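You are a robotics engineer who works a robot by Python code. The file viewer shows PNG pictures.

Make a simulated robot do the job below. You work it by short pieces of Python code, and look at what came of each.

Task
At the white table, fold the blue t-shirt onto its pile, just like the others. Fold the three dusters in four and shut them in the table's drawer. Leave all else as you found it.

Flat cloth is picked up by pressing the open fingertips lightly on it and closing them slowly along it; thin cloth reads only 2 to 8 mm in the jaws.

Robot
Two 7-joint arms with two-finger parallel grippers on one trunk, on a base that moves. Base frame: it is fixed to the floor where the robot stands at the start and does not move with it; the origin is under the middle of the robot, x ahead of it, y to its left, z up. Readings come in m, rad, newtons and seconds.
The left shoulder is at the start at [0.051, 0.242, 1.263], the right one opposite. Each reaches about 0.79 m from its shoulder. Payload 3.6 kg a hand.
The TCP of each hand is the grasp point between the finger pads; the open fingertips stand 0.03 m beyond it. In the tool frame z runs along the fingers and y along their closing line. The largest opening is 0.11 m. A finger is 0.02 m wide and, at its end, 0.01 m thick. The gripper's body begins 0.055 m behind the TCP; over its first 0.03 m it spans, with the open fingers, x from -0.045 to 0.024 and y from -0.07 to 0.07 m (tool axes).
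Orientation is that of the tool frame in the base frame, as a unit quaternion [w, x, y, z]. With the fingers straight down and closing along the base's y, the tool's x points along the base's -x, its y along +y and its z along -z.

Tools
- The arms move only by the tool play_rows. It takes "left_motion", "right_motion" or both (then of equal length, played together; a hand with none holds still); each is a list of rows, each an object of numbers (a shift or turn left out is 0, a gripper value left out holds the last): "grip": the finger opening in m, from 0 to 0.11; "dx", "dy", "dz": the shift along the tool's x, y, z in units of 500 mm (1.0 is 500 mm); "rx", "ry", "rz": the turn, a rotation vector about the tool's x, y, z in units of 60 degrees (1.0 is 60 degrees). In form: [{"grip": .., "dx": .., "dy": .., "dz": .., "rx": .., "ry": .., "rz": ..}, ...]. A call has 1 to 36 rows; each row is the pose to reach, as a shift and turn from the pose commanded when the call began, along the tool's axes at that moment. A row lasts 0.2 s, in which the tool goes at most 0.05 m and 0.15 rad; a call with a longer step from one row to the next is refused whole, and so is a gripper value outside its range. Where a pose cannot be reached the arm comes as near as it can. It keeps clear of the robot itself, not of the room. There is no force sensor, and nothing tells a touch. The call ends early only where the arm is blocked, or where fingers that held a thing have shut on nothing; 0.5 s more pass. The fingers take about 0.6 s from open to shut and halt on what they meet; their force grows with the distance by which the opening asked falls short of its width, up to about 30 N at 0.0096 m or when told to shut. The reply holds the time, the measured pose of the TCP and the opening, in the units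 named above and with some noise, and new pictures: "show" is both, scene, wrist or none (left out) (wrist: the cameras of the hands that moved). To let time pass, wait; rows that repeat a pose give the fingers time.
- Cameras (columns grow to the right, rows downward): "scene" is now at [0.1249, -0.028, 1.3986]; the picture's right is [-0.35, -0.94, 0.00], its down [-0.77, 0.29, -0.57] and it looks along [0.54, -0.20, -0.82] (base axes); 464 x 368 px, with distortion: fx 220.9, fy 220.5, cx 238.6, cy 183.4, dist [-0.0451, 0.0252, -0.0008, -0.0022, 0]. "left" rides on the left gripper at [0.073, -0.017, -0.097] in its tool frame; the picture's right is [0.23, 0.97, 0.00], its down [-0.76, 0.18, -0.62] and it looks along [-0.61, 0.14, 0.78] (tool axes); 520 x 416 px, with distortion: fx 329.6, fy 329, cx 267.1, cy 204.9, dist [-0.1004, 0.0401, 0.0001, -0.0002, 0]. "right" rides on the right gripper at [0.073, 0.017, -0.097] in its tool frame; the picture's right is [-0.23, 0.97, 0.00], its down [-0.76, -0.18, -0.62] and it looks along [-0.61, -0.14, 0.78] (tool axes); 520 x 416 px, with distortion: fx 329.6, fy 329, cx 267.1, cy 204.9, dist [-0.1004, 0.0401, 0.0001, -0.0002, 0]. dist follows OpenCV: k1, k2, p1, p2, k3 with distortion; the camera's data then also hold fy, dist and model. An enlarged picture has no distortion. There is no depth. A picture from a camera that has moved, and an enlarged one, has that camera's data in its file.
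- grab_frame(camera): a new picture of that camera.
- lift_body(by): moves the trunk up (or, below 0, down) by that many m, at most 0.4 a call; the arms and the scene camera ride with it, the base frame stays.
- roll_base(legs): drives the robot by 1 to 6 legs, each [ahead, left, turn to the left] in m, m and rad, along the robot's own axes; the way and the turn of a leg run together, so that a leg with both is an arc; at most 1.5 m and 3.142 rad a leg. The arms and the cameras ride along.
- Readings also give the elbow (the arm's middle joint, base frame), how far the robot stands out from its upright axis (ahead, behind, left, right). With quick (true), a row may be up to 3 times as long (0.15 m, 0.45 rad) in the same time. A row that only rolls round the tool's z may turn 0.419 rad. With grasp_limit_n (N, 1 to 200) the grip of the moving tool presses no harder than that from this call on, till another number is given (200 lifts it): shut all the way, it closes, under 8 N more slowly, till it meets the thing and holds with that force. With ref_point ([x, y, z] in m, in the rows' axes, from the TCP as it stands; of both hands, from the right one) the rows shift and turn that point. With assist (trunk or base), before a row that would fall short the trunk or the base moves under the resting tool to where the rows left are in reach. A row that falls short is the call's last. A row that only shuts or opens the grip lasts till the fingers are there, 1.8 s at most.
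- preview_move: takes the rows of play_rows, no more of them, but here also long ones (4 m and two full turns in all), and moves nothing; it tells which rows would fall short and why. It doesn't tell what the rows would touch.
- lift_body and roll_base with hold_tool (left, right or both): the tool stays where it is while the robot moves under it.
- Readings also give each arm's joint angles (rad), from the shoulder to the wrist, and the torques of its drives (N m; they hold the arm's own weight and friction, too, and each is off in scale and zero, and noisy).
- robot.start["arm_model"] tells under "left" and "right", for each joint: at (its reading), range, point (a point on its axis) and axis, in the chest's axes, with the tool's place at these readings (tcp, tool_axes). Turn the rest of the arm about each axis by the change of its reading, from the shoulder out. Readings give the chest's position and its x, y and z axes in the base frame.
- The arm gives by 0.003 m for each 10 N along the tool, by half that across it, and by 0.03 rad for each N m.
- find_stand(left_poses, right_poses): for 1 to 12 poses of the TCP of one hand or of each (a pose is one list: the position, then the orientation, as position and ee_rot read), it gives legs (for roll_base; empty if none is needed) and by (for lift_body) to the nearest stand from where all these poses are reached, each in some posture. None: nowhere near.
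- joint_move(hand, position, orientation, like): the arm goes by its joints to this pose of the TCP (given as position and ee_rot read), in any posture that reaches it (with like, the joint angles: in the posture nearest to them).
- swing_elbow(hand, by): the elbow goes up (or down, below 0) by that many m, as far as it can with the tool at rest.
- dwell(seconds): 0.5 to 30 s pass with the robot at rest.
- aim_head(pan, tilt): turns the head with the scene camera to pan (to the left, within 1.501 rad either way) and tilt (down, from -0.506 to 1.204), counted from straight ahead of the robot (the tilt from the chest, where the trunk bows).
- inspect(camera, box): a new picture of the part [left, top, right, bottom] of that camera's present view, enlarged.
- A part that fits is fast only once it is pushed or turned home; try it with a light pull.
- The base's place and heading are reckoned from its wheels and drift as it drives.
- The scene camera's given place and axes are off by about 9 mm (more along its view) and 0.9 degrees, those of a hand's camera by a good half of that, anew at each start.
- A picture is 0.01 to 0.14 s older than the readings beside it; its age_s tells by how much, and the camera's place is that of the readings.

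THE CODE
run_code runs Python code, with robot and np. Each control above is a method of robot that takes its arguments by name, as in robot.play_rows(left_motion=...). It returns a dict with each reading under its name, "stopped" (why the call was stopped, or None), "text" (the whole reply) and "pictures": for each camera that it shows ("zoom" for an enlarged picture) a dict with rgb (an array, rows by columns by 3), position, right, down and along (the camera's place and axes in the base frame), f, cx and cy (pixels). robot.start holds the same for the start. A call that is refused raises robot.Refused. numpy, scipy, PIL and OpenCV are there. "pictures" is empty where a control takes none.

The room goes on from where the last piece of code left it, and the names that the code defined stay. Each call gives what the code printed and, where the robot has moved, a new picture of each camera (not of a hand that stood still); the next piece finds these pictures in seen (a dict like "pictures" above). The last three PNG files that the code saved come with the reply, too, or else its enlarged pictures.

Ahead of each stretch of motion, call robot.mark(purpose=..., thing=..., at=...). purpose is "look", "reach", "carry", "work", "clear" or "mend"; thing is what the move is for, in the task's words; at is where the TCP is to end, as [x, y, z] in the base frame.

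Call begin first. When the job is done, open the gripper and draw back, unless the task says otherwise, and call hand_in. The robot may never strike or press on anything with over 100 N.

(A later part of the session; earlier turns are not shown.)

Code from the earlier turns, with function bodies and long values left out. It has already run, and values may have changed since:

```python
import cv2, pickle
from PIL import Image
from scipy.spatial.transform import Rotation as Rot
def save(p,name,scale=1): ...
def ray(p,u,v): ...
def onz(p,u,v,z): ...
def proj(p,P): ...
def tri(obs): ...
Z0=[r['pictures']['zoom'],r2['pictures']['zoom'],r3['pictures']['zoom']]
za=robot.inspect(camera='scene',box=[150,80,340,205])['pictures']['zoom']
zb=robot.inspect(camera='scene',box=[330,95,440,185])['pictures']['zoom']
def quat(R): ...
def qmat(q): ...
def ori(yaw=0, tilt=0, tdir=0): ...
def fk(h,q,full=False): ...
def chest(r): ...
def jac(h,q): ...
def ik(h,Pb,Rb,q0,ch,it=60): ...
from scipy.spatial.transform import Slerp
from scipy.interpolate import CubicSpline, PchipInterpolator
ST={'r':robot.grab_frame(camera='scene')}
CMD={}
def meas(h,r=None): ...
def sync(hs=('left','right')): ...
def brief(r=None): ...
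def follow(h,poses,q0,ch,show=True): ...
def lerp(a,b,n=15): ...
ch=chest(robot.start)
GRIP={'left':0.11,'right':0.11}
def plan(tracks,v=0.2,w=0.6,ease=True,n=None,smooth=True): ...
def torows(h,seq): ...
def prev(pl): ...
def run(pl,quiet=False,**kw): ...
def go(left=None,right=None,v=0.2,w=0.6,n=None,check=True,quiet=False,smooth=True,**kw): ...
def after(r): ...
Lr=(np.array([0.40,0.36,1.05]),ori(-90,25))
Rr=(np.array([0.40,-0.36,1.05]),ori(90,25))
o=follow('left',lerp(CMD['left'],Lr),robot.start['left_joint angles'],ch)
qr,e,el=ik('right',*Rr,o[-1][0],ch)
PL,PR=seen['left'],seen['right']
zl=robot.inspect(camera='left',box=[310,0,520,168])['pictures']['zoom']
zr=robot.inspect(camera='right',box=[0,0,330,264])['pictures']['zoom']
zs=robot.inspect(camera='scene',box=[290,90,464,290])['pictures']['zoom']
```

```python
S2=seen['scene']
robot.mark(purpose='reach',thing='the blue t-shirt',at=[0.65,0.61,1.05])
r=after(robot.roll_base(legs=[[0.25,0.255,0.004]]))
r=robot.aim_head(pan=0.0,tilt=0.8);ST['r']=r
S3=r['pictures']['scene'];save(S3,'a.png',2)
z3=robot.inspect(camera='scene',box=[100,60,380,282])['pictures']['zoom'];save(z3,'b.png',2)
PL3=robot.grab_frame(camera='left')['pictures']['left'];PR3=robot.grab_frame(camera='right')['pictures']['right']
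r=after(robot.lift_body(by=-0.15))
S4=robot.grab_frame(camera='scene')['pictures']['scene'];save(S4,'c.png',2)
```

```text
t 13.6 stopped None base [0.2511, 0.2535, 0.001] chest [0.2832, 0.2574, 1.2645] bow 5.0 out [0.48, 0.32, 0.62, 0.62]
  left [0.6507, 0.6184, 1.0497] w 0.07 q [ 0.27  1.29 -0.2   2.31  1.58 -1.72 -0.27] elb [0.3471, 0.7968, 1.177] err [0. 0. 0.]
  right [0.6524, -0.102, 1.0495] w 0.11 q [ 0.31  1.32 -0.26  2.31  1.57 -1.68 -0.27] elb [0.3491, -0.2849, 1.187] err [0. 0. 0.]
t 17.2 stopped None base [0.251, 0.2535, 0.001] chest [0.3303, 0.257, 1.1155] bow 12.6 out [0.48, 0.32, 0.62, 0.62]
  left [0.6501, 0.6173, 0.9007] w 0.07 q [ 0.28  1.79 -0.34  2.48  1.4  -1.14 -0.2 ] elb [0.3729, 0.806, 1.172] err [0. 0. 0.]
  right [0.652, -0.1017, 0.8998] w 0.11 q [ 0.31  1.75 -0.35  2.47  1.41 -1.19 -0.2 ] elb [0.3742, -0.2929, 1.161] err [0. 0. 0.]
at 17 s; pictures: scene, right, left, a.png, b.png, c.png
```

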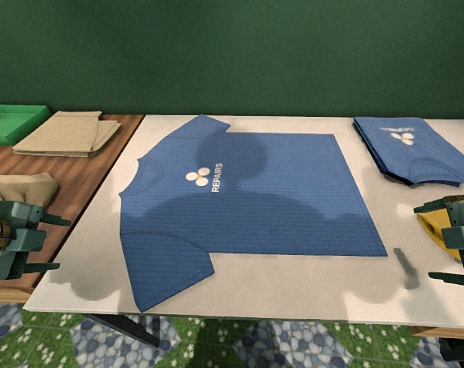

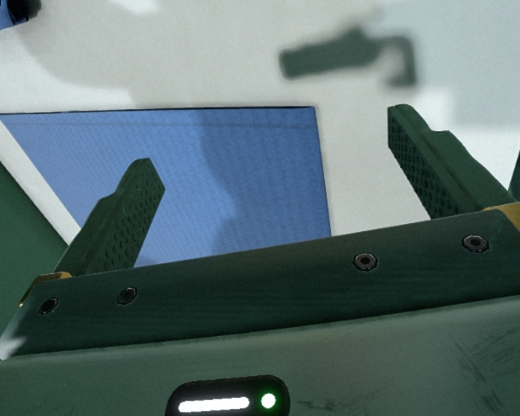

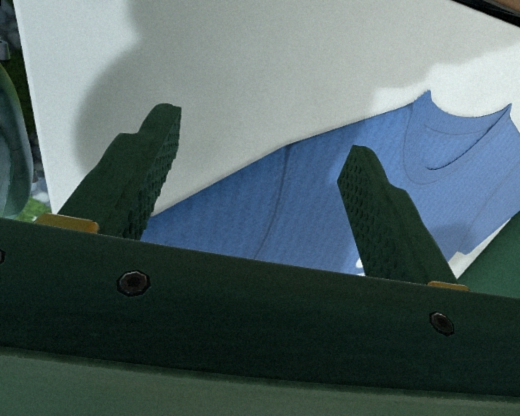

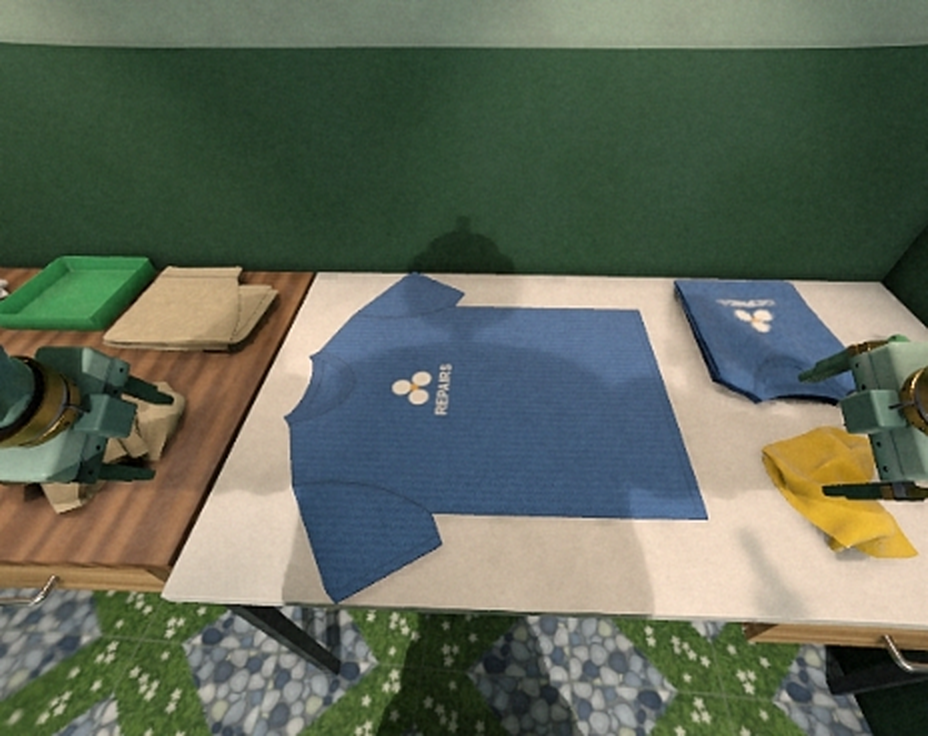

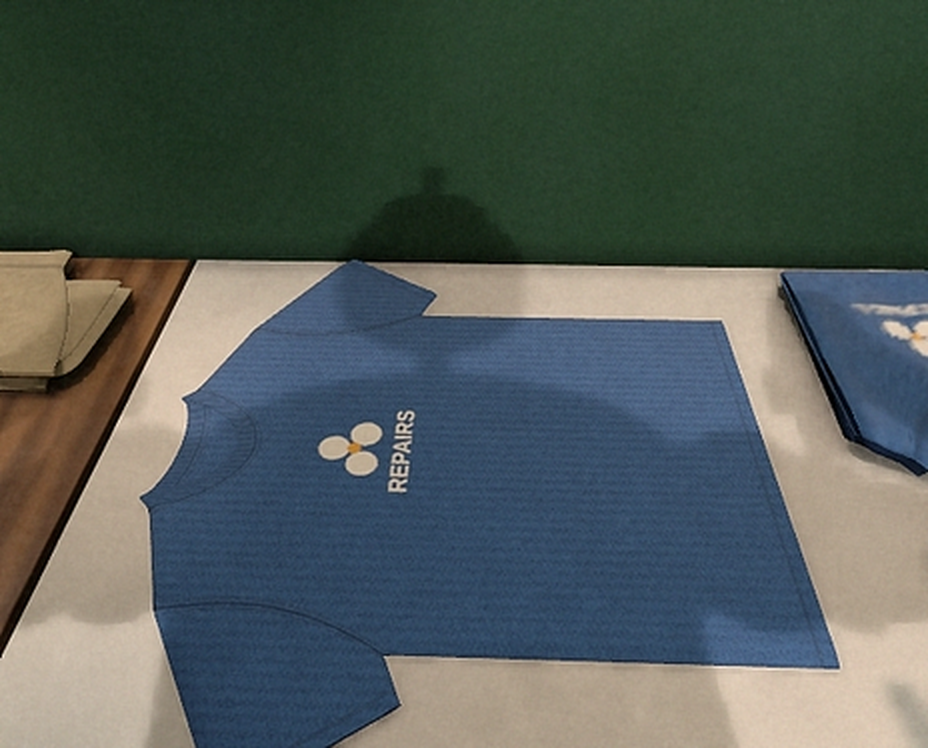

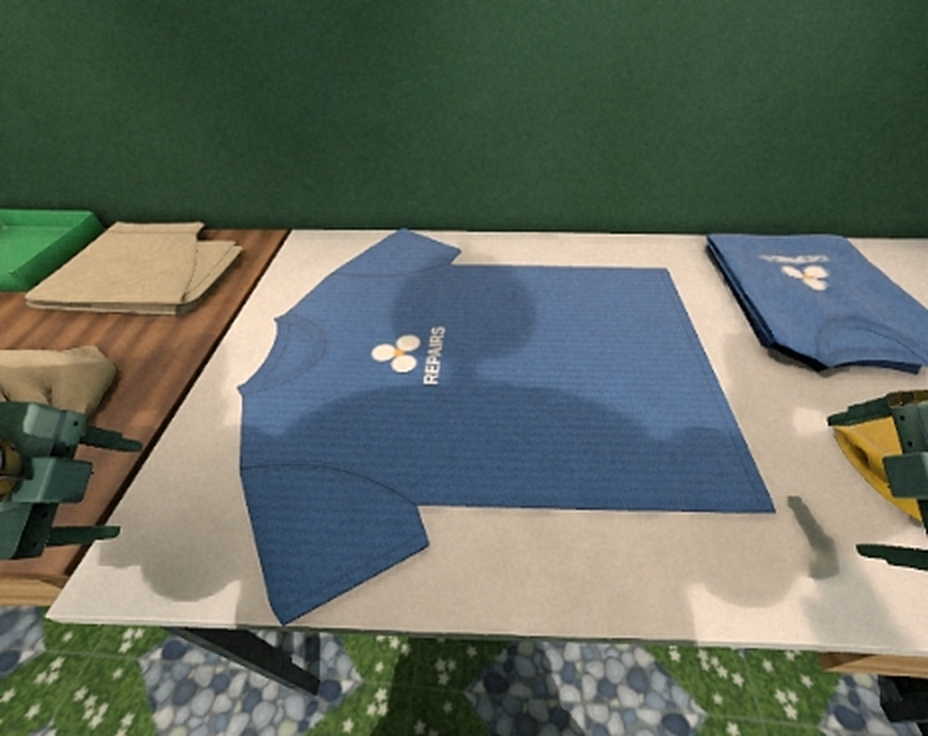

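```python
PL4,PR4=seen['left'],seen['right']
save(PL3,'a.png',2);save(PR3,'b.png',2);save(np.hstack([PL4['rgb'][:208,260:],PR4['rgb'][:208,100:360]]),'c.png',2)
```

```text
at 17 s; pictures: a.png, b.png, c.png
```

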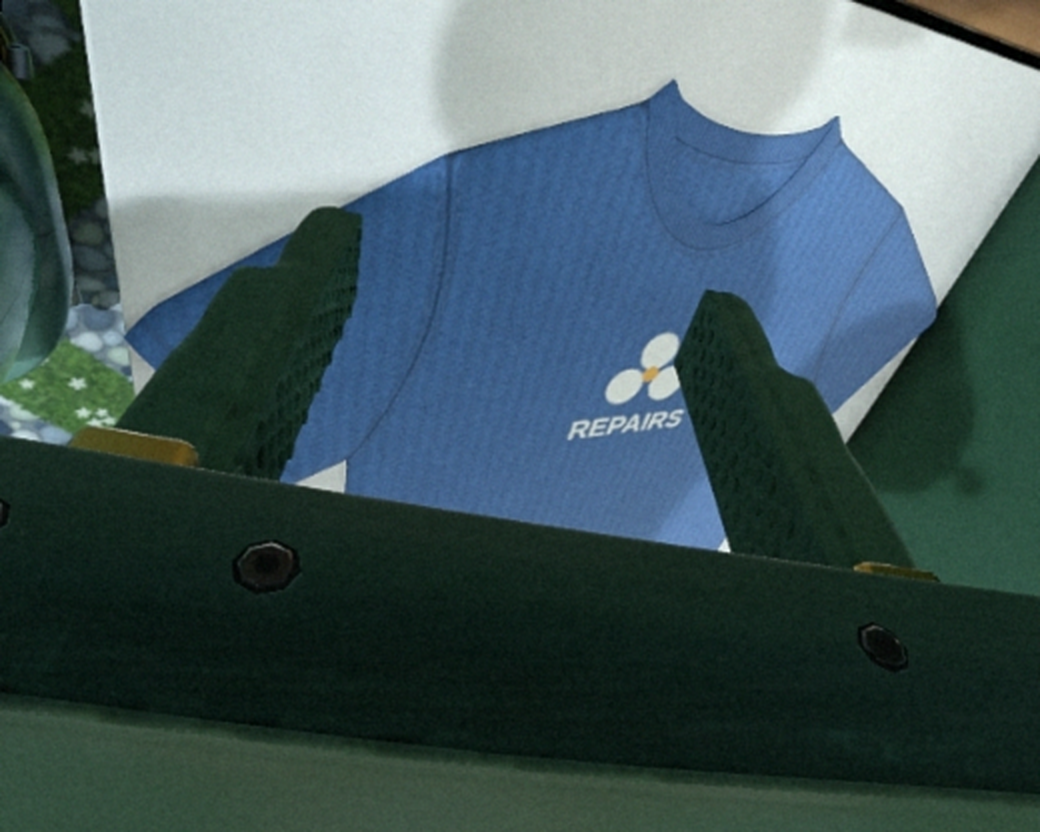

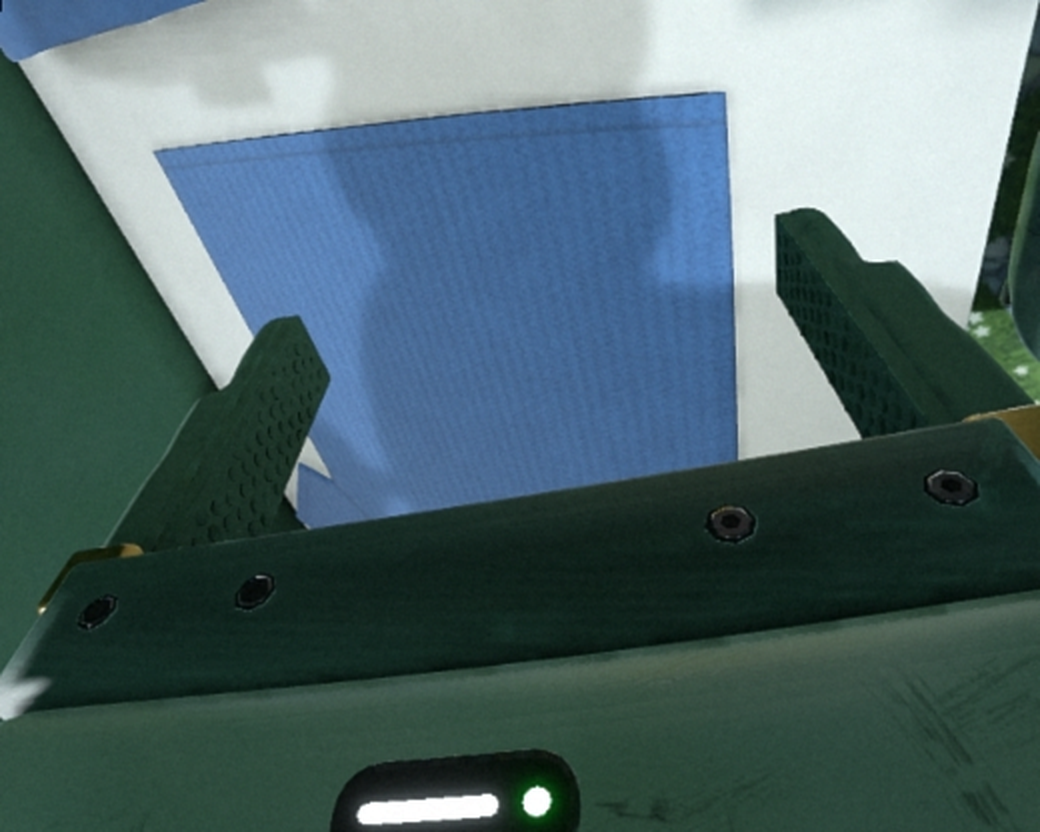

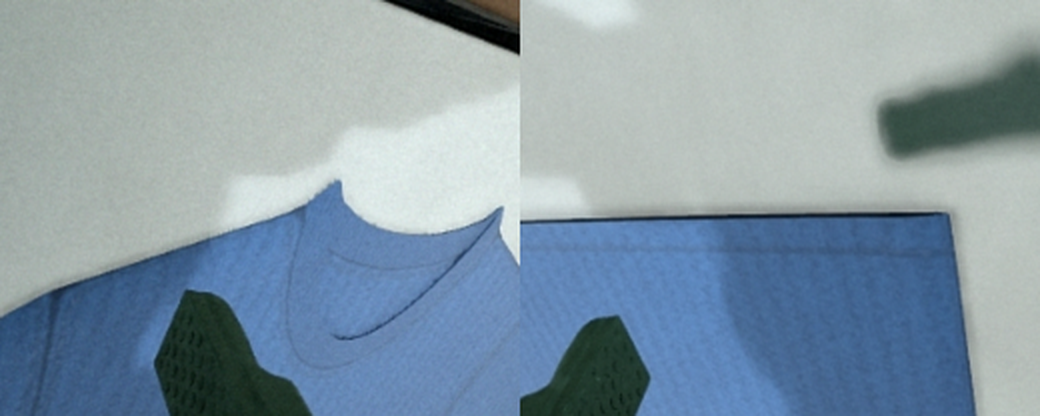

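```python
from scipy.optimize import least_squares
OBS=[]  # (pic,cam,stand,name,u,v)
def add(p,cam,stand,d,s=2):
    for n,(u,v) in d.items(): OBS.append((p,cam,stand,n,(u+.5)/s-.5,(v+.5)/s-.5))
add(za,'scene',0,dict(hemN=(805,628),hemF=(857,267),pitN=(291,501),pitF=(474,200),slN1=(86,581),slN2=(291,545),slF1=(418,127),slF2=(501,180),shN=(77,413),shF=(273,184),colN=(99,318),colF=(173,235),tabFL=(235,103),logo=(337,314)))
add(Z0[1],'scene',0,dict(hemF=(353,52),hemN=(399,192),slN1=(82,340),slN2=(177,270),pitN=(167,252),slF1=(133,62),slF2=(187,72),logo=(141,162),colN=(4,222),colF=(23,163)),1)
add(Z0[0],'scene',0,dict(tabFR=(238,35),tabNR=(431,240)),1)
add(z3,'scene',1,dict(hemF=(722,321),hemN=(839,668),pitN=(385,655),slN2=(401,705),slF1=(357,260),slF2=(438,294),pitF=(422,316),colF=(182,398),colN=(140,498),shN=(154,610),logo=(353,448),tabFL=(196,260)))
add(S4,'scene',1,dict(hemF=(667,268),hemN=(775,512),slN1=(283,625),slN2=(429,544),pitN=(416,505),slF1=(404,229),slF2=(461,249),colF=(274,318),colN=(237,387),logo=(398,353),tabFL=(290,230),tabNL=(48,617)))
add(S3,'scene',1,dict(tabNL=(162,596),slN1=(335,602),tabFR=(882,283)))
add(zl,'left',0,dict(slN2=(144,421),pitN=(286,366),logo=(902,265)))
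add(zr,'right',0,dict(hemN=(744,651),hemF=(259,576)))
add(PL3,'left',1,dict(colN=(674,79),colF=(838,116),shN=(449,155),shF=(903,207),logo=(651,374),pitN=(346,460),slN1=(124,337)))
add(PR3,'right',1,dict(hemN=(724,92),hemF=(154,151),slF2=(299,462),pitF=(331,477)))
add(PL4,'left',1,dict(colN=(520+339,179),colF=(520+502,206),shN=(520+55,289)))
add(PR4,'right',1,dict(hemN=(948-520+200,212)))
CAL={c:np.zeros(6) for c in ('scene','left','right')}
def corr(p,cam,c=None,sd=None):
    c=CAL[cam] if c is None else c
    R=np.stack([p['right'],p['down'],p['along']],1);pos=np.array(p['position'])+R@c[3:];R=R@Rot.from_rotvec(c[:3]).as_matrix()
    if sd is not None:
        Z=Rot.from_rotvec([0,0,sd[2]]).as_matrix();R=Z@R;pos=Z@pos+np.r_[sd[:2],0]
    q=dict(p);q.update(position=pos,right=R[:,0],down=R[:,1],along=R[:,2]);return q
def toolcam(h):
    s=1 if h=='left' else -1
    r=robot.start;P,R=meas(h,r);p=r['pictures'][h];q=dict(p)
    q.update(position=R.T@(p['position']-P),right=R.T@p['right'],down=R.T@p['down'],along=R.T@p['along']);return q
TC={h:toolcam(h) for h in ('left','right')}
FO=[('right',1,-.055,299,316),('right',-1,-.055,330,378),('right',1,.055,776,214),('right',-1,.055,777,293),('left',1,-.035,361,213),('left',1,.035,707,290),('left',-1,.035,675,360)]
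names=sorted({o[3] for o in OBS});x0=[0]*18+[0.76,0,0,0,0.01,0.03]
for n in names:
    o=[o for o in OBS if o[3]==n][0];x0+=list(onz(o[0],o[4],o[5],0.76)[:2])
def res(x):
    C={'scene':x[:6],'left':x[6:12],'right':x[12:18]};out=[]
    for p,cam,s,n,u,v in OBS:
        i=24+2*names.index(n);X=[x[i],x[i+1],x[18]+(0 if n.startswith('tab') else 0.003)]
        out+=list((proj(corr(p,cam,C[cam],x[19:22] if s==0 else None),X)[0]-[u,v])/(0.8 if cam=='scene' else 1.5))
    for h,sx,y,u,v in FO: out+=list((proj(corr(TC[h],h,C[h]),[sx*x[22],y,x[23]])[0]-[u/2,v/2])/2)
    out+=list(x[:3]/0.012)+list(x[3:6]/0.007)+list(x[6:9]/.007)+list(x[9:12]/.004)+list(x[12:15]/.007)+list(x[15:18]/.004)+list(x[19:22]/[.005,.005,.005])+[(x[22]-.01)/.002,(x[23]-.03)/.001]
    return np.array(out)
sol=least_squares(res,x0,loss='soft_l1');x=sol.x
print('cost',sol.cost,'rms',np.sqrt(np.mean(res(x)**2)));print(x[:18].reshape(3,6));print('zt',x[18],'drift',x[19:22],x[22:24])
print('sd zt',np.sqrt(np.linalg.inv(sol.jac.T@sol.jac)[18,18]))
PT={n:x[24+2*i:26+2*i] for i,n in enumerate(names)}
for n in names: print(n,PT[n])
rr=res(x);print([(o[1],o[3],np.round(rr[2*i:2*i+2],1)) for i,o in enumerate(OBS) if np.abs(rr[2*i:2*i+2]).max()>1.5]);print(rr[2*len(OBS):2*len(OBS)+14])
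CAL={'scene':x[:6],'left':x[6:12],'right':x[12:18]};ZT=x[18];D0=x[19:22]
# pile
a=corr(zb,'scene',sd=D0);b=corr(S4,'scene');c=corr(zr,'right',sd=D0)
for n,ob in dict(logo=[(a,405/2,304/2),(b,806/2,277/2),(c,80/2,328/2)],cL=[(a,283/2,549/2),(b,830/2,366/2),(c,356/2,419/2)],cR=[(a,612/2,609/2),(c,203/2,161/2)],NL=[(a,148/2,455/2),(b,777/2,343/2),(c,354/2,517/2)],FL=[(a,150/2,135/2),(b,708/2,235/2),(c,110/2,498/2)],NR=[(a,762/2,563/2),(c,57/2,43/2)]).items(): print(n,tri(ob))
```

```text
cost 29.317647995175477 rms 0.6625057477182428
[[-0.0123 -0.0117  0.0024  0.0006 -0.0025  0.0001]
 [ 0.003  -0.0083  0.0055  0.0013  0.0034  0.013 ]
 [-0.0017 -0.0231 -0.0062  0.0036  0.0033 -0.0041]]
zt 0.7779630666890897 drift [-0.0007  0.0054 -0.0012] [0.0094 0.03  ]
sd zt 0.001852402075340468
colF [1.0261 0.6134]
colN [0.8704 0.6176]
hemF [ 1.1725 -0.0943]
hemN [ 0.6791 -0.081 ]
logo [0.9429 0.3891]
pitF [1.187  0.3195]
pitN [0.6897 0.334 ]
shF [1.1559 0.55  ]
shN [0.7365 0.5619]
slF1 [1.327  0.4281]
slF2 [1.2367 0.301 ]
slN1 [0.5631 0.4526]
slN2 [0.6445 0.3158]
tabFL [1.3292 0.6764]
tabFR [ 1.2831 -0.7233]
tabNL [0.5697 0.6908]
tabNR [ 0.5276 -0.7041]
[('scene', 'slN1', array([1.6, 0. ])), ('scene', 'colN', array([-1.9, -0.6])), ('right', 'hemN', array([ 0.7, -1.7]))]
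[ 0.1391 -0.054   0.5561  0.0828 -0.1609  0.2073  0.1481 -0.2487  0.3663
  0.6034  0.2561 -0.6409  0.3487  0.447 ]
logo (array([ 1.1074, -0.3209,  0.8072]), [array([-1.1,  1.1]), array([ 0.1, -0.1]), array([-1.,  0.])])
cL (array([ 0.8915, -0.2496,  0.7998]), [array([-1.6,  0. ]), array([0.1, 0.7]), array([-2.4, -0.1])])
cR (array([ 0.8908, -0.3948,  0.7994]), [array([-1.3,  1.8]), array([-2.1,  0.1])])
NL (array([ 0.9318, -0.1848,  0.8105]), [array([-0.4, -0. ]), array([0.1, 0.1]), array([-0.2, -0. ])])
FL (array([ 1.2391, -0.1879,  0.8128]), [array([0. , 0.4]), array([-0.2,  0.3]), array([-1.1,  0.4])])
NR (array([ 0.9274, -0.457 ,  0.8127]), [array([-1.8,  2. ]), array([-2.8, -0.1])])
at 17 s; pictures: none, as the robot has not moved
```

```python
YAW=-1.8
def force(h,r,r0):
    q=r[h+'_joint angles'];J,P,R,pts=jac(h,q);c,C=chest(r)
    dt=np.array(r[h+'_joint torques'])-np.array(r0[h+'_joint torques'])
    F=np.linalg.lstsq(J[:3,:4].T,dt[:4],rcond=None)[0];return np.round(C@F,1)
gL=np.array([0.811,0.565]);gR=np.array([0.7906,-0.064])
RL=ori(-90+YAW);RR=ori(90+YAW)
robot.mark(purpose='reach',thing='the blue t-shirt',at=[*gL,0.81])
r=go(left=[([*gL,0.86],RL,0.05),([*gL,0.822],)],right=[([*gR,0.86],RR,0.05),([*gR,0.822],)],v=0.15,show='both')
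r0=r
def ov(p,cam,pts,name,scale=2,cor=True):
    q=corr(p,cam) if cor else p
    im=cv2.resize(p['rgb'],None,fx=scale,fy=scale,interpolation=cv2.INTER_CUBIC).copy()
    for u,v in proj(q,pts): cv2.drawMarker(im,(int((u+.5)*scale),int((v+.5)*scale)),(255,0,0),cv2.MARKER_CROSS,12,1)
    if name: Image.fromarray(im).save(name)
    return im
pts=[[*PT[n],ZT+.003] for n in PT]+[[*(g+[d,0]),ZT+.003] for g in (gL,gR) for d in (-.025,0,.025)]
ov(r['pictures']['left'],'left',pts,'a.png',1.5);ov(r['pictures']['right'],'right',pts,'b.png',1.5)
```

```text
t 20.7 stopped None base [0.2511, 0.2535, 0.001] chest [0.3312, 0.2572, 1.1147] bow 12.7 out [0.62, 0.32, 0.5, 0.53]
  left [0.8114, 0.5663, 0.8207] w 0.049 q [ 1.04  0.67 -0.69  1.51  1.83 -2.32 -0.25] elb [0.5509, 0.6791, 0.953] err [ 0.4  1.3 -1.3]
  right [0.7907, -0.0644, 0.8227] w 0.0498 q [ 1.01  0.78 -0.72  1.61  1.86 -2.26 -0.19] elb [0.534, -0.1899, 0.9609] err [ 0.1 -0.4  0.7]
at 21 s; pictures: scene, right, left, a.png, b.png
```

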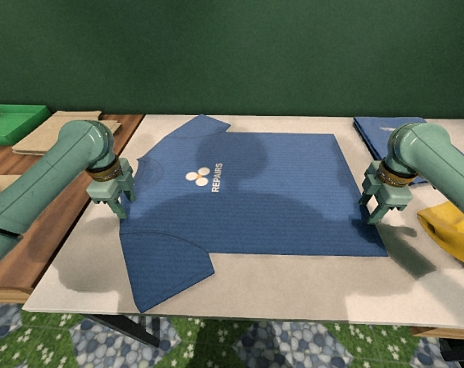

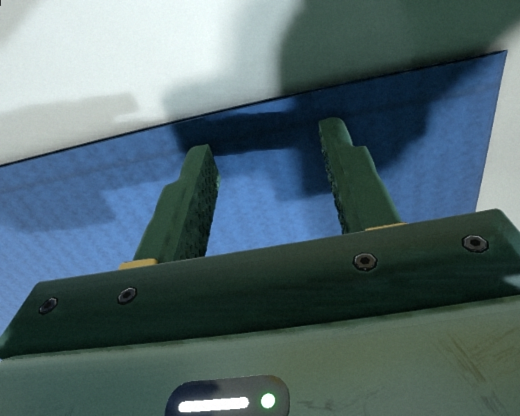

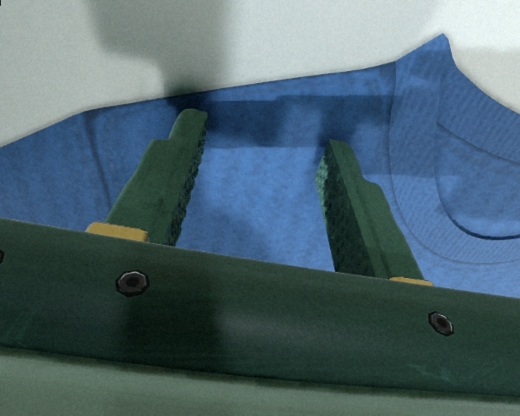

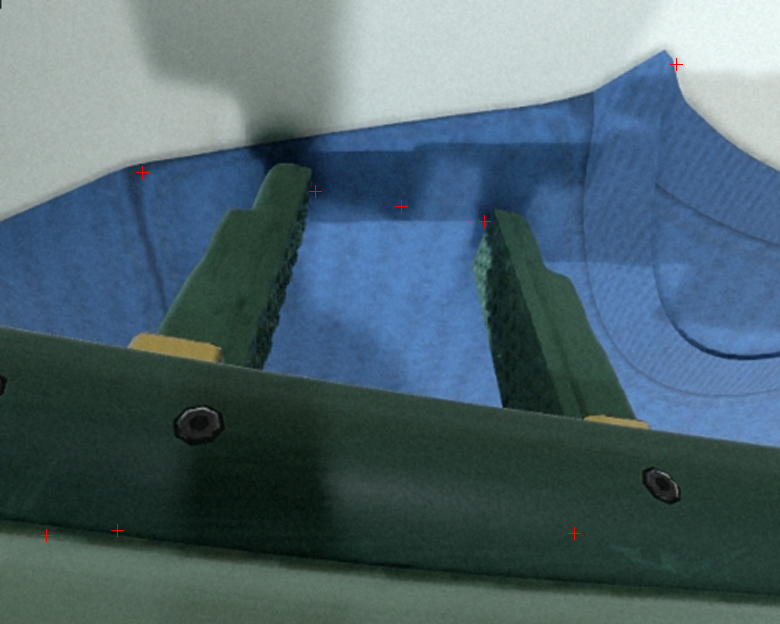

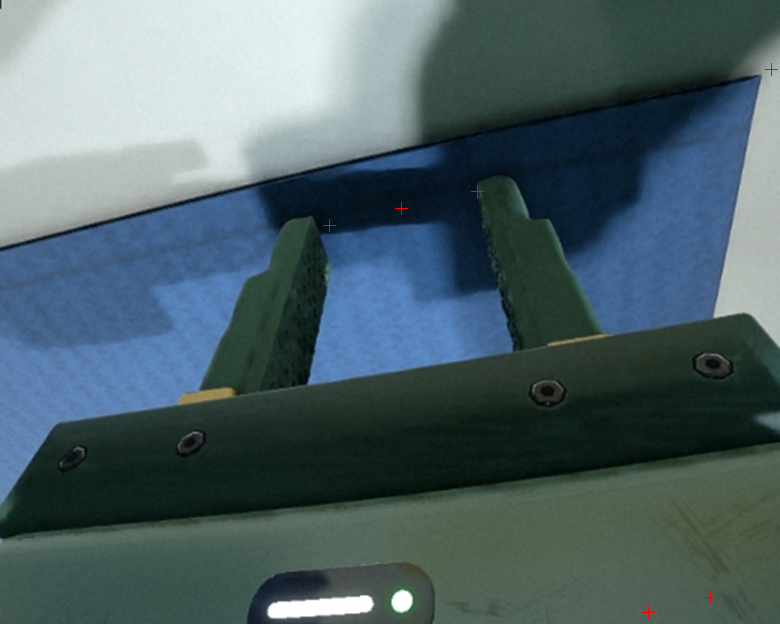

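```python
def setz(d,quiet=True):
    return run({h:[(np.r_[CMD[h][0][:2],z],CMD[h][1],GRIP[h])] for h,z in d.items()},quiet=quiet)
def tilt_err(h,r=None): return np.round(np.degrees(Rot.from_matrix(meas(h,r)[1]@CMD[h][1].T).as_rotvec()),2)
r0=setz({'left':0.817,'right':0.817})
for h in ('left','right'): print(h,r0[h+'_position'],r0[h+'_joint torques'],tilt_err(h))
for z in (0.812,0.809):
    r=setz({'left':z,'right':z})
    for h in ('left','right'): print(z,h,r[h+'_position'],force(h,r,r0),r[h+'_joint torques'],tilt_err(h))
```

```text
left [0.8112, 0.5654, 0.8167] [13.37, 4.25, 6.54, 4.09, -0.06, 0.04, 0.03] [-0.48  0.33  0.1 ]
right [0.7903, -0.0641, 0.8174] [14.42, 4.5, 4.64, 3.24, -0.04, 0.07, -0.05] [ 0.49 -0.01  0.34]
0.812 left [0.8113, 0.5655, 0.8138] [-2.2  0.4 -4.3] [10.73, 4.39, 5.26, 3.28, 0.07, 0.12, -0.08] [-0.4   0.09  0.18]
0.812 right [0.7905, -0.0646, 0.8126] [ 2.8  0.9 -2.1] [14.2, 3.7, 4.67, 3.06, -0.04, 0.06, -0.04] [ 0.49 -0.01  0.34]
0.809 left [0.8114, 0.5655, 0.8135] [-2.1  0.7 -7.4] [9.59, 4.48, 3.94, 2.67, 0.16, 0.05, -0.02] [-0.41 -0.07  0.02]
0.809 right [0.7902, -0.064, 0.8097] [ 3.   0.5 -2.1] [14.49, 3.97, 4.44, 2.97, 0.04, -0.04, 0.0] [ 0.49 -0.01  0.34]
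at 23 s; pictures: scene, right, left
```

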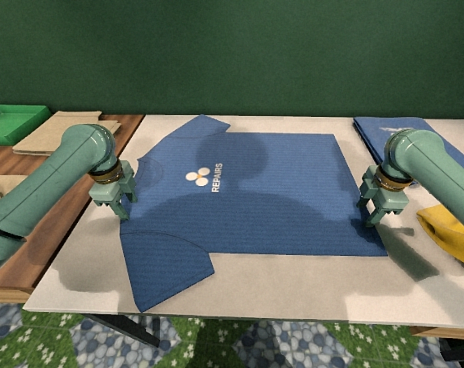

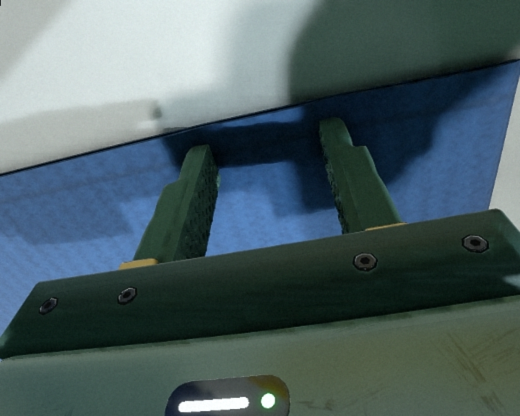

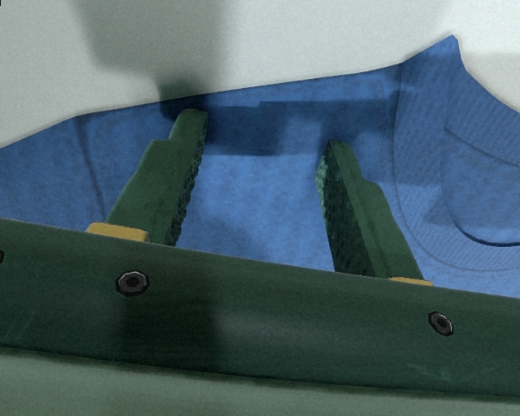

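```python
for z in (0.805,0.802,0.799):
    r=setz({'right':z})
    h='right';print(z,h,r[h+'_position'],force(h,r,r0),r[h+'_joint torques'],tilt_err(h))
    if r['right_position'][2]-z>0.0028:break
```

```text
0.805 right [0.7899, -0.0639, 0.8081] [ 5.5  0.2 -7.6] [12.79, 3.65, 3.44, 1.99, -0.04, -0.15, 0.02] [ 0.49 -0.01  0.34]
at 23 s; pictures: scene
```

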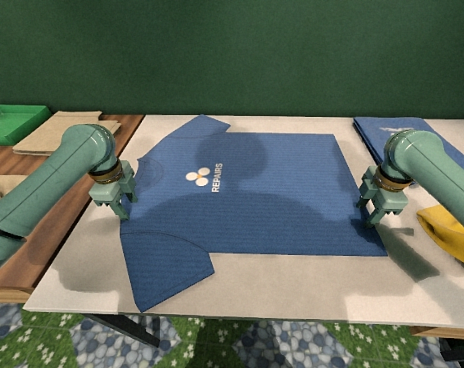

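```python
def close(hs,step=0.007,to=0.0,extra=1,**kw):
    n=int(np.ceil(max(GRIP[h]-to for h in hs)/step))
    return run({h:[(CMD[h][0],CMD[h][1],g) for g in list(np.linspace(GRIP[h],to,n+1)[1:])+[to]*extra] for h in hs},**kw)
robot.mark(purpose='work',thing='the blue t-shirt',at=[*gL,0.81])
r=close(['left','right'])
def wz(h,name,box=[130,40,410,264]):
    z=robot.inspect(camera=h,box=box)['pictures']['zoom'];save(z,name,1.5);return z
wz('left','a.png');wz('right','b.png')
```

```text
STOPPED stopped in row 7 (left hand): the held thing left the tool; the commanded pose is now the measured one
t 26.5 stopped stopped in row 7 (left hand): the held thing left the tool; the commanded pose is now the measured one base [0.2511, 0.2535, 0.001] chest [0.3306, 0.2571, 1.1152] bow 12.7 out [0.62, 0.32, 0.5, 0.52]
  left [0.8118, 0.5652, 0.8142] w 0.0072 q [ 1.02  0.66 -0.68  1.5   1.79 -2.29 -0.28] elb [0.5498, 0.677, 0.9491] err [0. 0. 0.]
  right [0.7907, -0.0637, 0.8085] w 0.0066 q [ 0.97  0.75 -0.69  1.6   1.81 -2.24 -0.22] elb [0.531, -0.184, 0.951] err [0. 0. 0.]
at 27 s; pictures: scene, right, left, a.png, b.png
```

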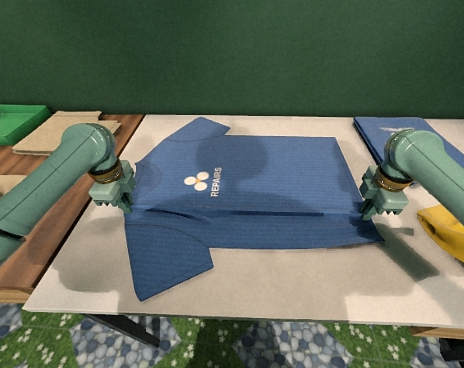

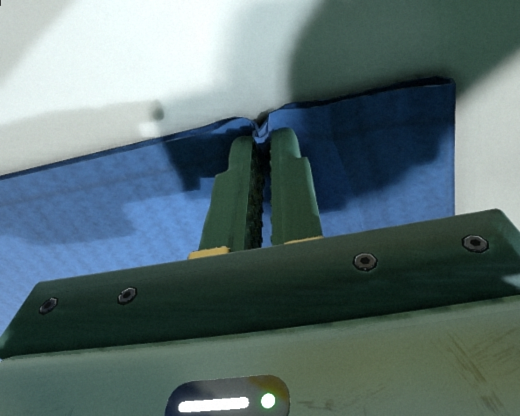

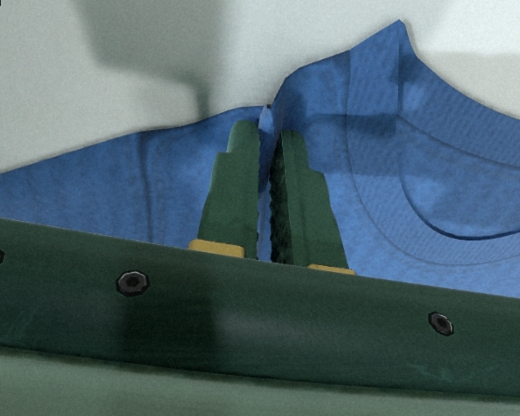

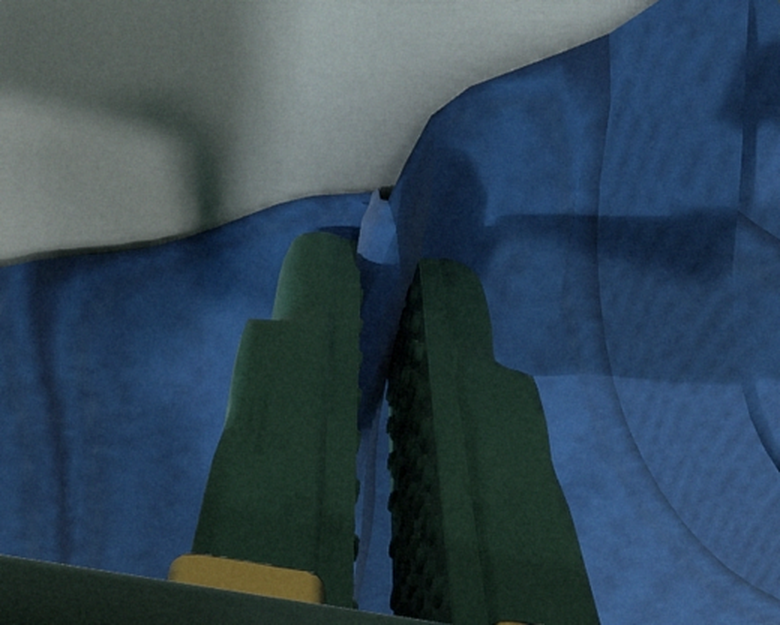

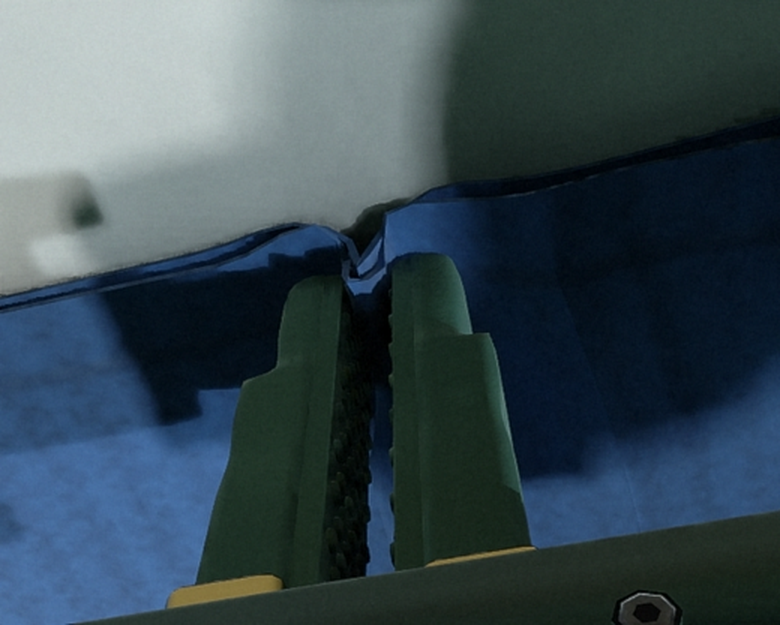

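```python
GRIP.update(left=0.0,right=0.0)
def bothx(x,z,tilt,spread=0.0,g=None):
    # x: at the middle of the ridge
    m=(gL+gR)/2;d=np.array([x-m[0],-(x-m[0])*0.0316]);u=(gL-gR)/np.linalg.norm(gL-gR)
    return ([*(gL+d+u*spread/2),z+0.003],ori(-90+YAW,tilt,YAW),g),([*(gR+d-u*spread/2),z-0.003],ori(90+YAW,tilt,YAW),g)
def gob(wps,**kw):
    W=[bothx(*w) for w in wps];return go(left=[w[0] for w in W],right=[w[1] for w in W],**kw)
W=[bothx(*w) for w in [(0.80,0.90,0),(0.785,1.08,35),(0.73,1.29,65)]]
print(prev(plan({'left':[w[0] for w in W],'right':[w[1] for w in W]})))
robot.mark(purpose='work',thing='the blue t-shirt',at=[0.79,0.565,1.08])
r=gob([(0.80,0.90,0,0.003),(0.785,1.08,35,0.003)],v=0.15)
```

```text
every row is in reach
t 29.5 stopped None base [0.2511, 0.2535, 0.001] chest [0.3309, 0.257, 1.1156] bow 12.7 out [0.57, 0.32, 0.56, 0.58]
  left [0.7961, 0.5659, 1.0815] w 0.004 q [ 1.36  0.91 -0.55  2.03  2.   -2.38  0.04] elb [0.5452, 0.735, 1.0481] err [ 0.9 -1.1 -1.5]
  right [0.774, -0.0648, 1.0757] w 0.0037 q [ 1.35  1.02 -0.57  2.12  2.   -2.31  0.08] elb [0.5202, -0.2421, 1.0568] err [-0.8  0.2 -1.3]
at 30 s; pictures: scene, right, left
```

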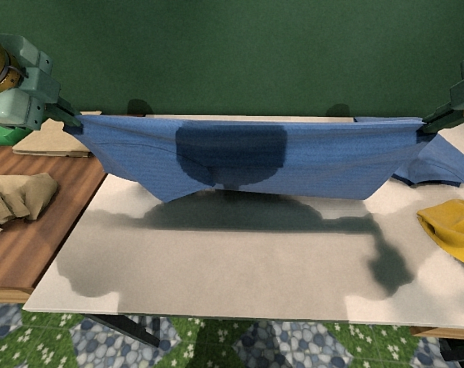

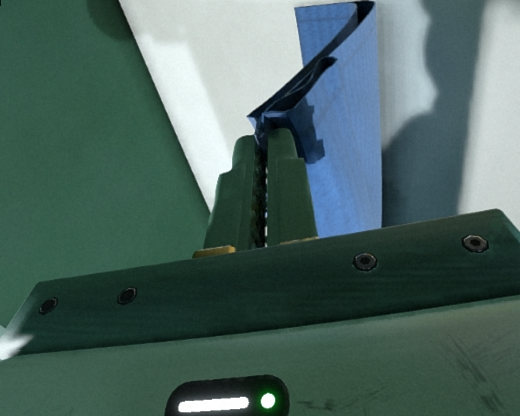

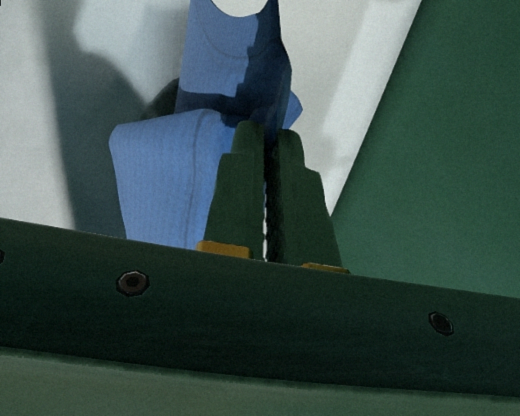

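```python
robot.mark(purpose='work',thing='the blue t-shirt',at=[0.51,0.565,1.31])
r=gob([(0.73,1.31,68,0.003)],v=0.15)
save(robot.grab_frame(camera='scene')['pictures']['scene'],'a.png')
r=after(robot.roll_base(legs=[[-0.23,0.007,0]]))
```

```text
t 32.0 stopped None base [0.2511, 0.2535, 0.001] chest [0.3308, 0.257, 1.1156] bow 12.7 out [0.52, 0.32, 0.55, 0.57]
  left [0.7413, 0.5675, 1.3118] w 0.004 q [ 1.8   0.87 -0.42  2.08  2.   -2.45  0.06] elb [0.5579, 0.7309, 1.1409] err [ 1.1 -1.2 -1.2]
  right [0.7189, -0.0633, 1.3065] w 0.0036 q [ 1.86  0.98 -0.49  2.15  2.06 -2.44  0.16] elb [0.532, -0.2359, 1.1501] err [-0.9 -0.  -0.5]
t 34.1 stopped None base [0.0197, 0.2664, 0.002] chest [0.0988, 0.2646, 1.1156] bow 12.6 out [0.52, 0.33, 0.55, 0.57]
  left [0.5105, 0.5735, 1.3118] w 0.004 q [ 1.8   0.87 -0.42  2.08  2.   -2.45  0.06] elb [0.329, 0.7368, 1.141] err [0. 0. 0.]
  right [0.4856, -0.0571, 1.3067] w 0.0036 q [ 1.86  0.98 -0.49  2.15  2.06 -2.44  0.16] elb [0.299, -0.23, 1.1502] err [0. 0. 0.]
at 34 s; pictures: scene, right, left, a.png
```

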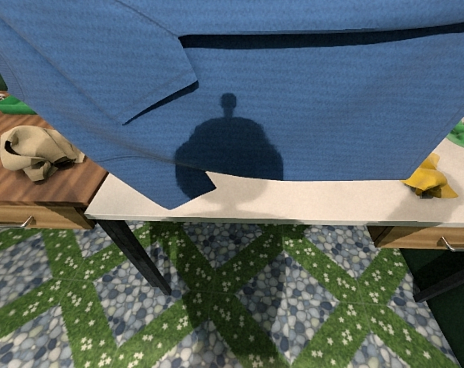

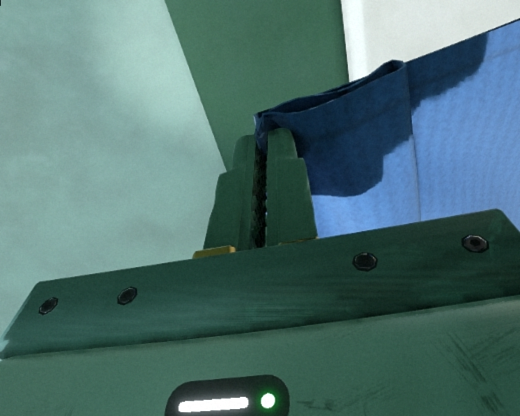

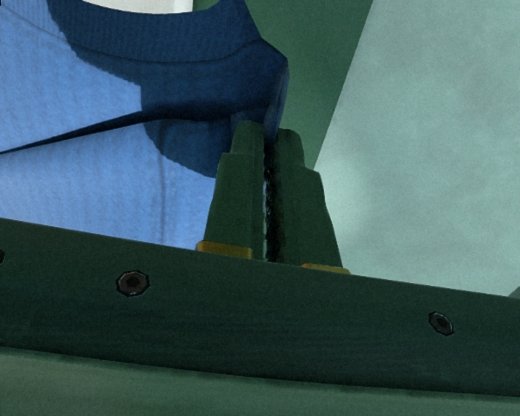

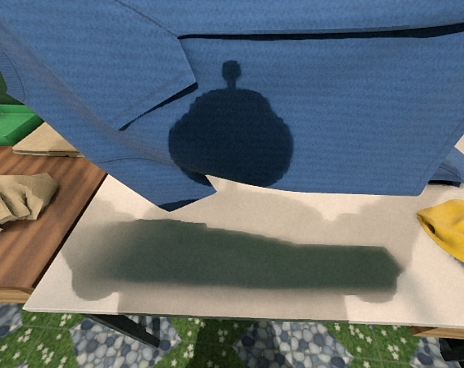

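```python
robot.mark(purpose='work',thing='the blue t-shirt',at=[0.71,0.565,0.97])
r=gob([(0.485,1.23,62,0.003),(0.58,1.09,52,0.003),(0.69,0.97,42,0.003)],v=0.15)
```

```text
t 37.9 stopped None base [0.0197, 0.2664, 0.002] chest [0.0993, 0.2646, 1.1156] bow 12.7 out [0.71, 0.33, 0.47, 0.5]
  left [0.7004, 0.5693, 0.9724] w 0.004 q [ 1.09  0.54 -0.39  1.61  1.16 -1.85 -0.66] elb [0.3448, 0.6569, 0.9561] err [ 0.2 -0.7 -0.6]
  right [0.6799, -0.0618, 0.9661] w 0.0036 q [ 1.06  0.67 -0.46  1.69  1.19 -1.81 -0.55] elb [0.323, -0.1612, 0.963] err [ 0.1  0.2 -0.9]
at 38 s; pictures: scene, right, left
```

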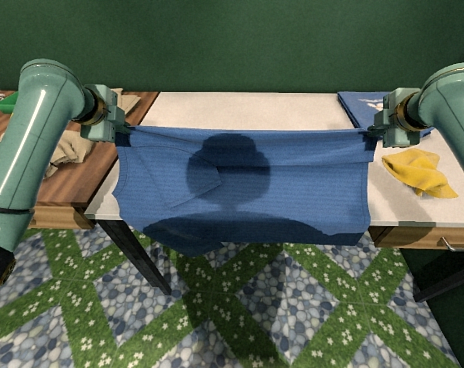

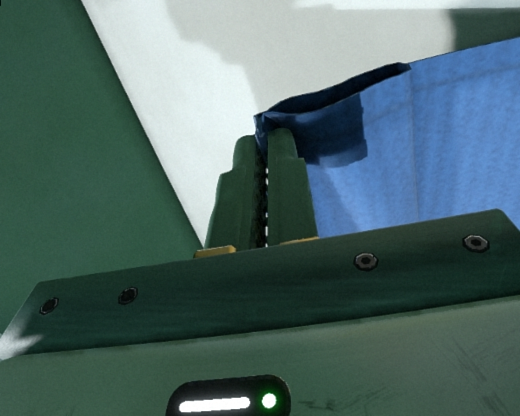

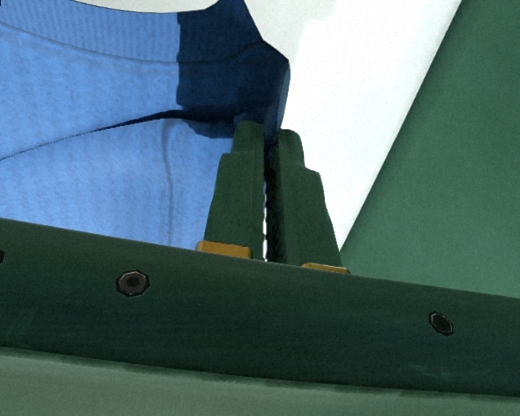

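```python
robot.mark(purpose='work',thing='the blue t-shirt',at=[1.05,0.555,0.87])
r=gob([(0.695,0.875,30,0.003)],v=0.15)
r=after(robot.roll_base(legs=[[0.345,-0.011,0]]))
```

```text
t 39.8 stopped None base [0.0197, 0.2664, 0.002] chest [0.0993, 0.2646, 1.1156] bow 12.7 out [0.71, 0.33, 0.45, 0.48]
  left [0.7051, 0.569, 0.8778] w 0.004 q [ 1.06  0.49 -0.45  1.38  1.15 -1.81 -0.74] elb [0.347, 0.6411, 0.9441] err [-0.1 -0.8 -0.2]
  right [0.6847, -0.0627, 0.8717] w 0.0036 q [ 1.03  0.61 -0.53  1.47  1.19 -1.77 -0.63] elb [0.3271, -0.143, 0.9471] err [-0.1 -0.5 -0.3]
t 45.3 stopped None base [0.3735, 0.2555, 0.0] chest [0.4519, 0.2545, 1.1154] bow 12.7 out [0.71, 0.32, 0.45, 0.48]
  left [1.0571, 0.5602, 0.877] w 0.004 q [ 1.06  0.49 -0.45  1.38  1.15 -1.8  -0.74] elb [0.6979, 0.6311, 0.944] err [0. 0. 0.]
  right [1.0381, -0.0716, 0.8711] w 0.0036 q [ 1.03  0.61 -0.53  1.47  1.19 -1.77 -0.63] elb [0.6788, -0.1531, 0.9471] err [0. 0. 0.]
at 45 s; pictures: scene, right, left
```

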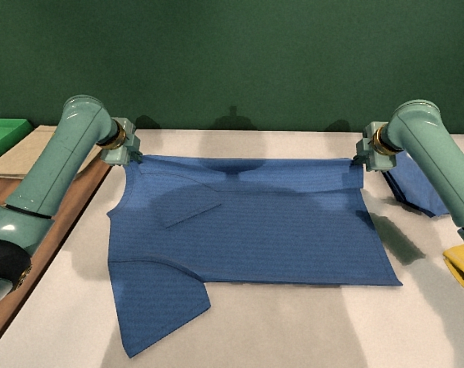

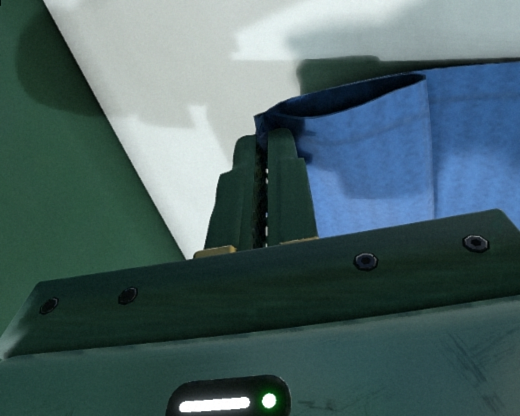

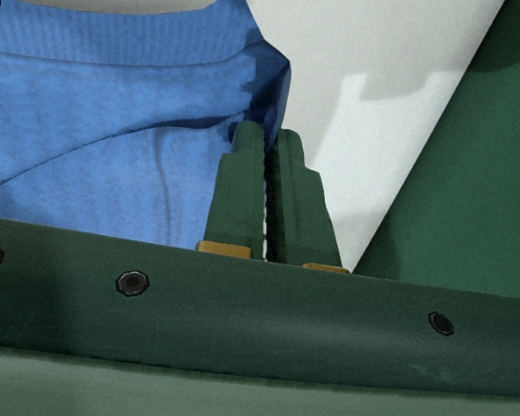

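```python
robot.mark(purpose='work',thing='the blue t-shirt',at=[1.08,0.556,0.822])
r=gob([(1.072,0.822,15,0.003)],v=0.1)
robot.mark(purpose='clear',thing='the blue t-shirt',at=[1.05,0.556,0.92])
r=gob([(1.074,0.823,15,0.003,0.03),(1.078,0.85,20,0.003,0.04),(1.04,0.93,25,0.003,0.05)],v=0.12,w=0.5)
S=robot.grab_frame(camera='scene')['pictures']['scene']
def ortho(p,cam,x0,x1,y0,y1,z=None,res=0.001,name=None,grid=0.05,cor=True):
    # picture: up = +x, left = +y
    z=ZT+0.003 if z is None else z
    q=corr(p,cam) if cor else p
    xs=np.arange(x1,x0,-res);ys=np.arange(y1,y0,-res);Y,X=np.meshgrid(ys,xs)
    P=np.stack([X.ravel(),Y.ravel(),np.full(X.size,z)],1);uv=proj(q,P)
    uv[((P-q['position'])@q['along'])<0.02]=-100
    im=cv2.remap(p['rgb'],uv[:,0].reshape(X.shape).astype('f4'),uv[:,1].reshape(X.shape).astype('f4'),cv2.INTER_CUBIC)
    if grid:
        o=im.copy()
        for gx in np.arange(np.ceil(x0/grid),x1/grid)*grid:
            v=int(round((x1-gx)/res));cv2.line(o,(0,v),(im.shape[1],v),(255,255,255),1)
        for gy in np.arange(np.ceil(y0/grid),y1/grid)*grid:
            u=int(round((y1-gy)/res));cv2.line(o,(u,0),(u,im.shape[0]),(255,255,255),1)
        im=cv2.addWeighted(im,0.8,o,0.2,0)
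        for gx in np.arange(np.ceil(x0/grid),x1/grid)*grid: cv2.putText(im,'%.2f'%gx,(0,int((x1-gx)/res)+4),0,0.4,(255,0,0),1)
        for gy in np.arange(np.ceil(y0/grid),y1/grid)*grid: cv2.putText(im,'%.2f'%gy,(int((y1-gy)/res)-16,12),0,0.4,(255,0,0),1)
    if name: Image.fromarray(im).save(name)
    return im
def zoomw(x0,x1,y0,y1,cam='scene',z=None):
    p=robot.grab_frame(camera=cam)['pictures'][cam];H,Wd=p['rgb'].shape[:2]
    uv=proj(corr(p,cam),[[x,y,zz] for x in (x0,x1) for y in (y0,y1) for zz in ([ZT] if z is None else z)])
    b=[max(0,uv[:,0].min()),max(0,uv[:,1].min()),min(Wd,uv[:,0].max()),min(H,uv[:,1].max())]
    return robot.inspect(camera=cam,box=[int(v) for v in b])['pictures']['zoom']
zz=zoomw(0.55,1.15,-0.15,0.7);ortho(zz,'scene',0.5,1.2,-0.2,0.7,name='a.png');
```

```text
t 46.8 stopped None base [0.3733, 0.2555, 0.0] chest [0.451, 0.2544, 1.1156] bow 12.7 out [0.75, 0.32, 0.4, 0.43]
  left [1.0816, 0.5583, 0.826] w 0.004 q [ 1.27  0.32 -0.52  0.82  1.15 -1.78 -0.92] elb [0.744, 0.5809, 0.985] err [-0.6  0.4  1. ]
  right [1.06, -0.0737, 0.8191] w 0.0035 q [ 1.2   0.44 -0.59  0.98  1.24 -1.81 -0.79] elb [0.7238, -0.105, 0.971] err [-1.8  0.4  0.1]
t 48.9 stopped None base [0.3733, 0.2555, 0.0] chest [0.4512, 0.2545, 1.1155] bow 12.7 out [0.72, 0.32, 0.44, 0.48]
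  left [1.0496, 0.5593, 0.9331] w 0.0489 q [ 1.19  0.47 -0.43  1.37  1.34 -2.1  -0.6 ] elb [0.719, 0.6261, 0.9721] err [-0.6  0.4  0.1]
  right [1.0288, -0.0727, 0.9278] w 0.0501 q [ 1.17  0.6  -0.52  1.47  1.43 -2.06 -0.49] elb [0.6989, -0.1531, 0.9769] err [-1.   0.4  0.8]
at 49 s; pictures: scene, right, left, a.png
```

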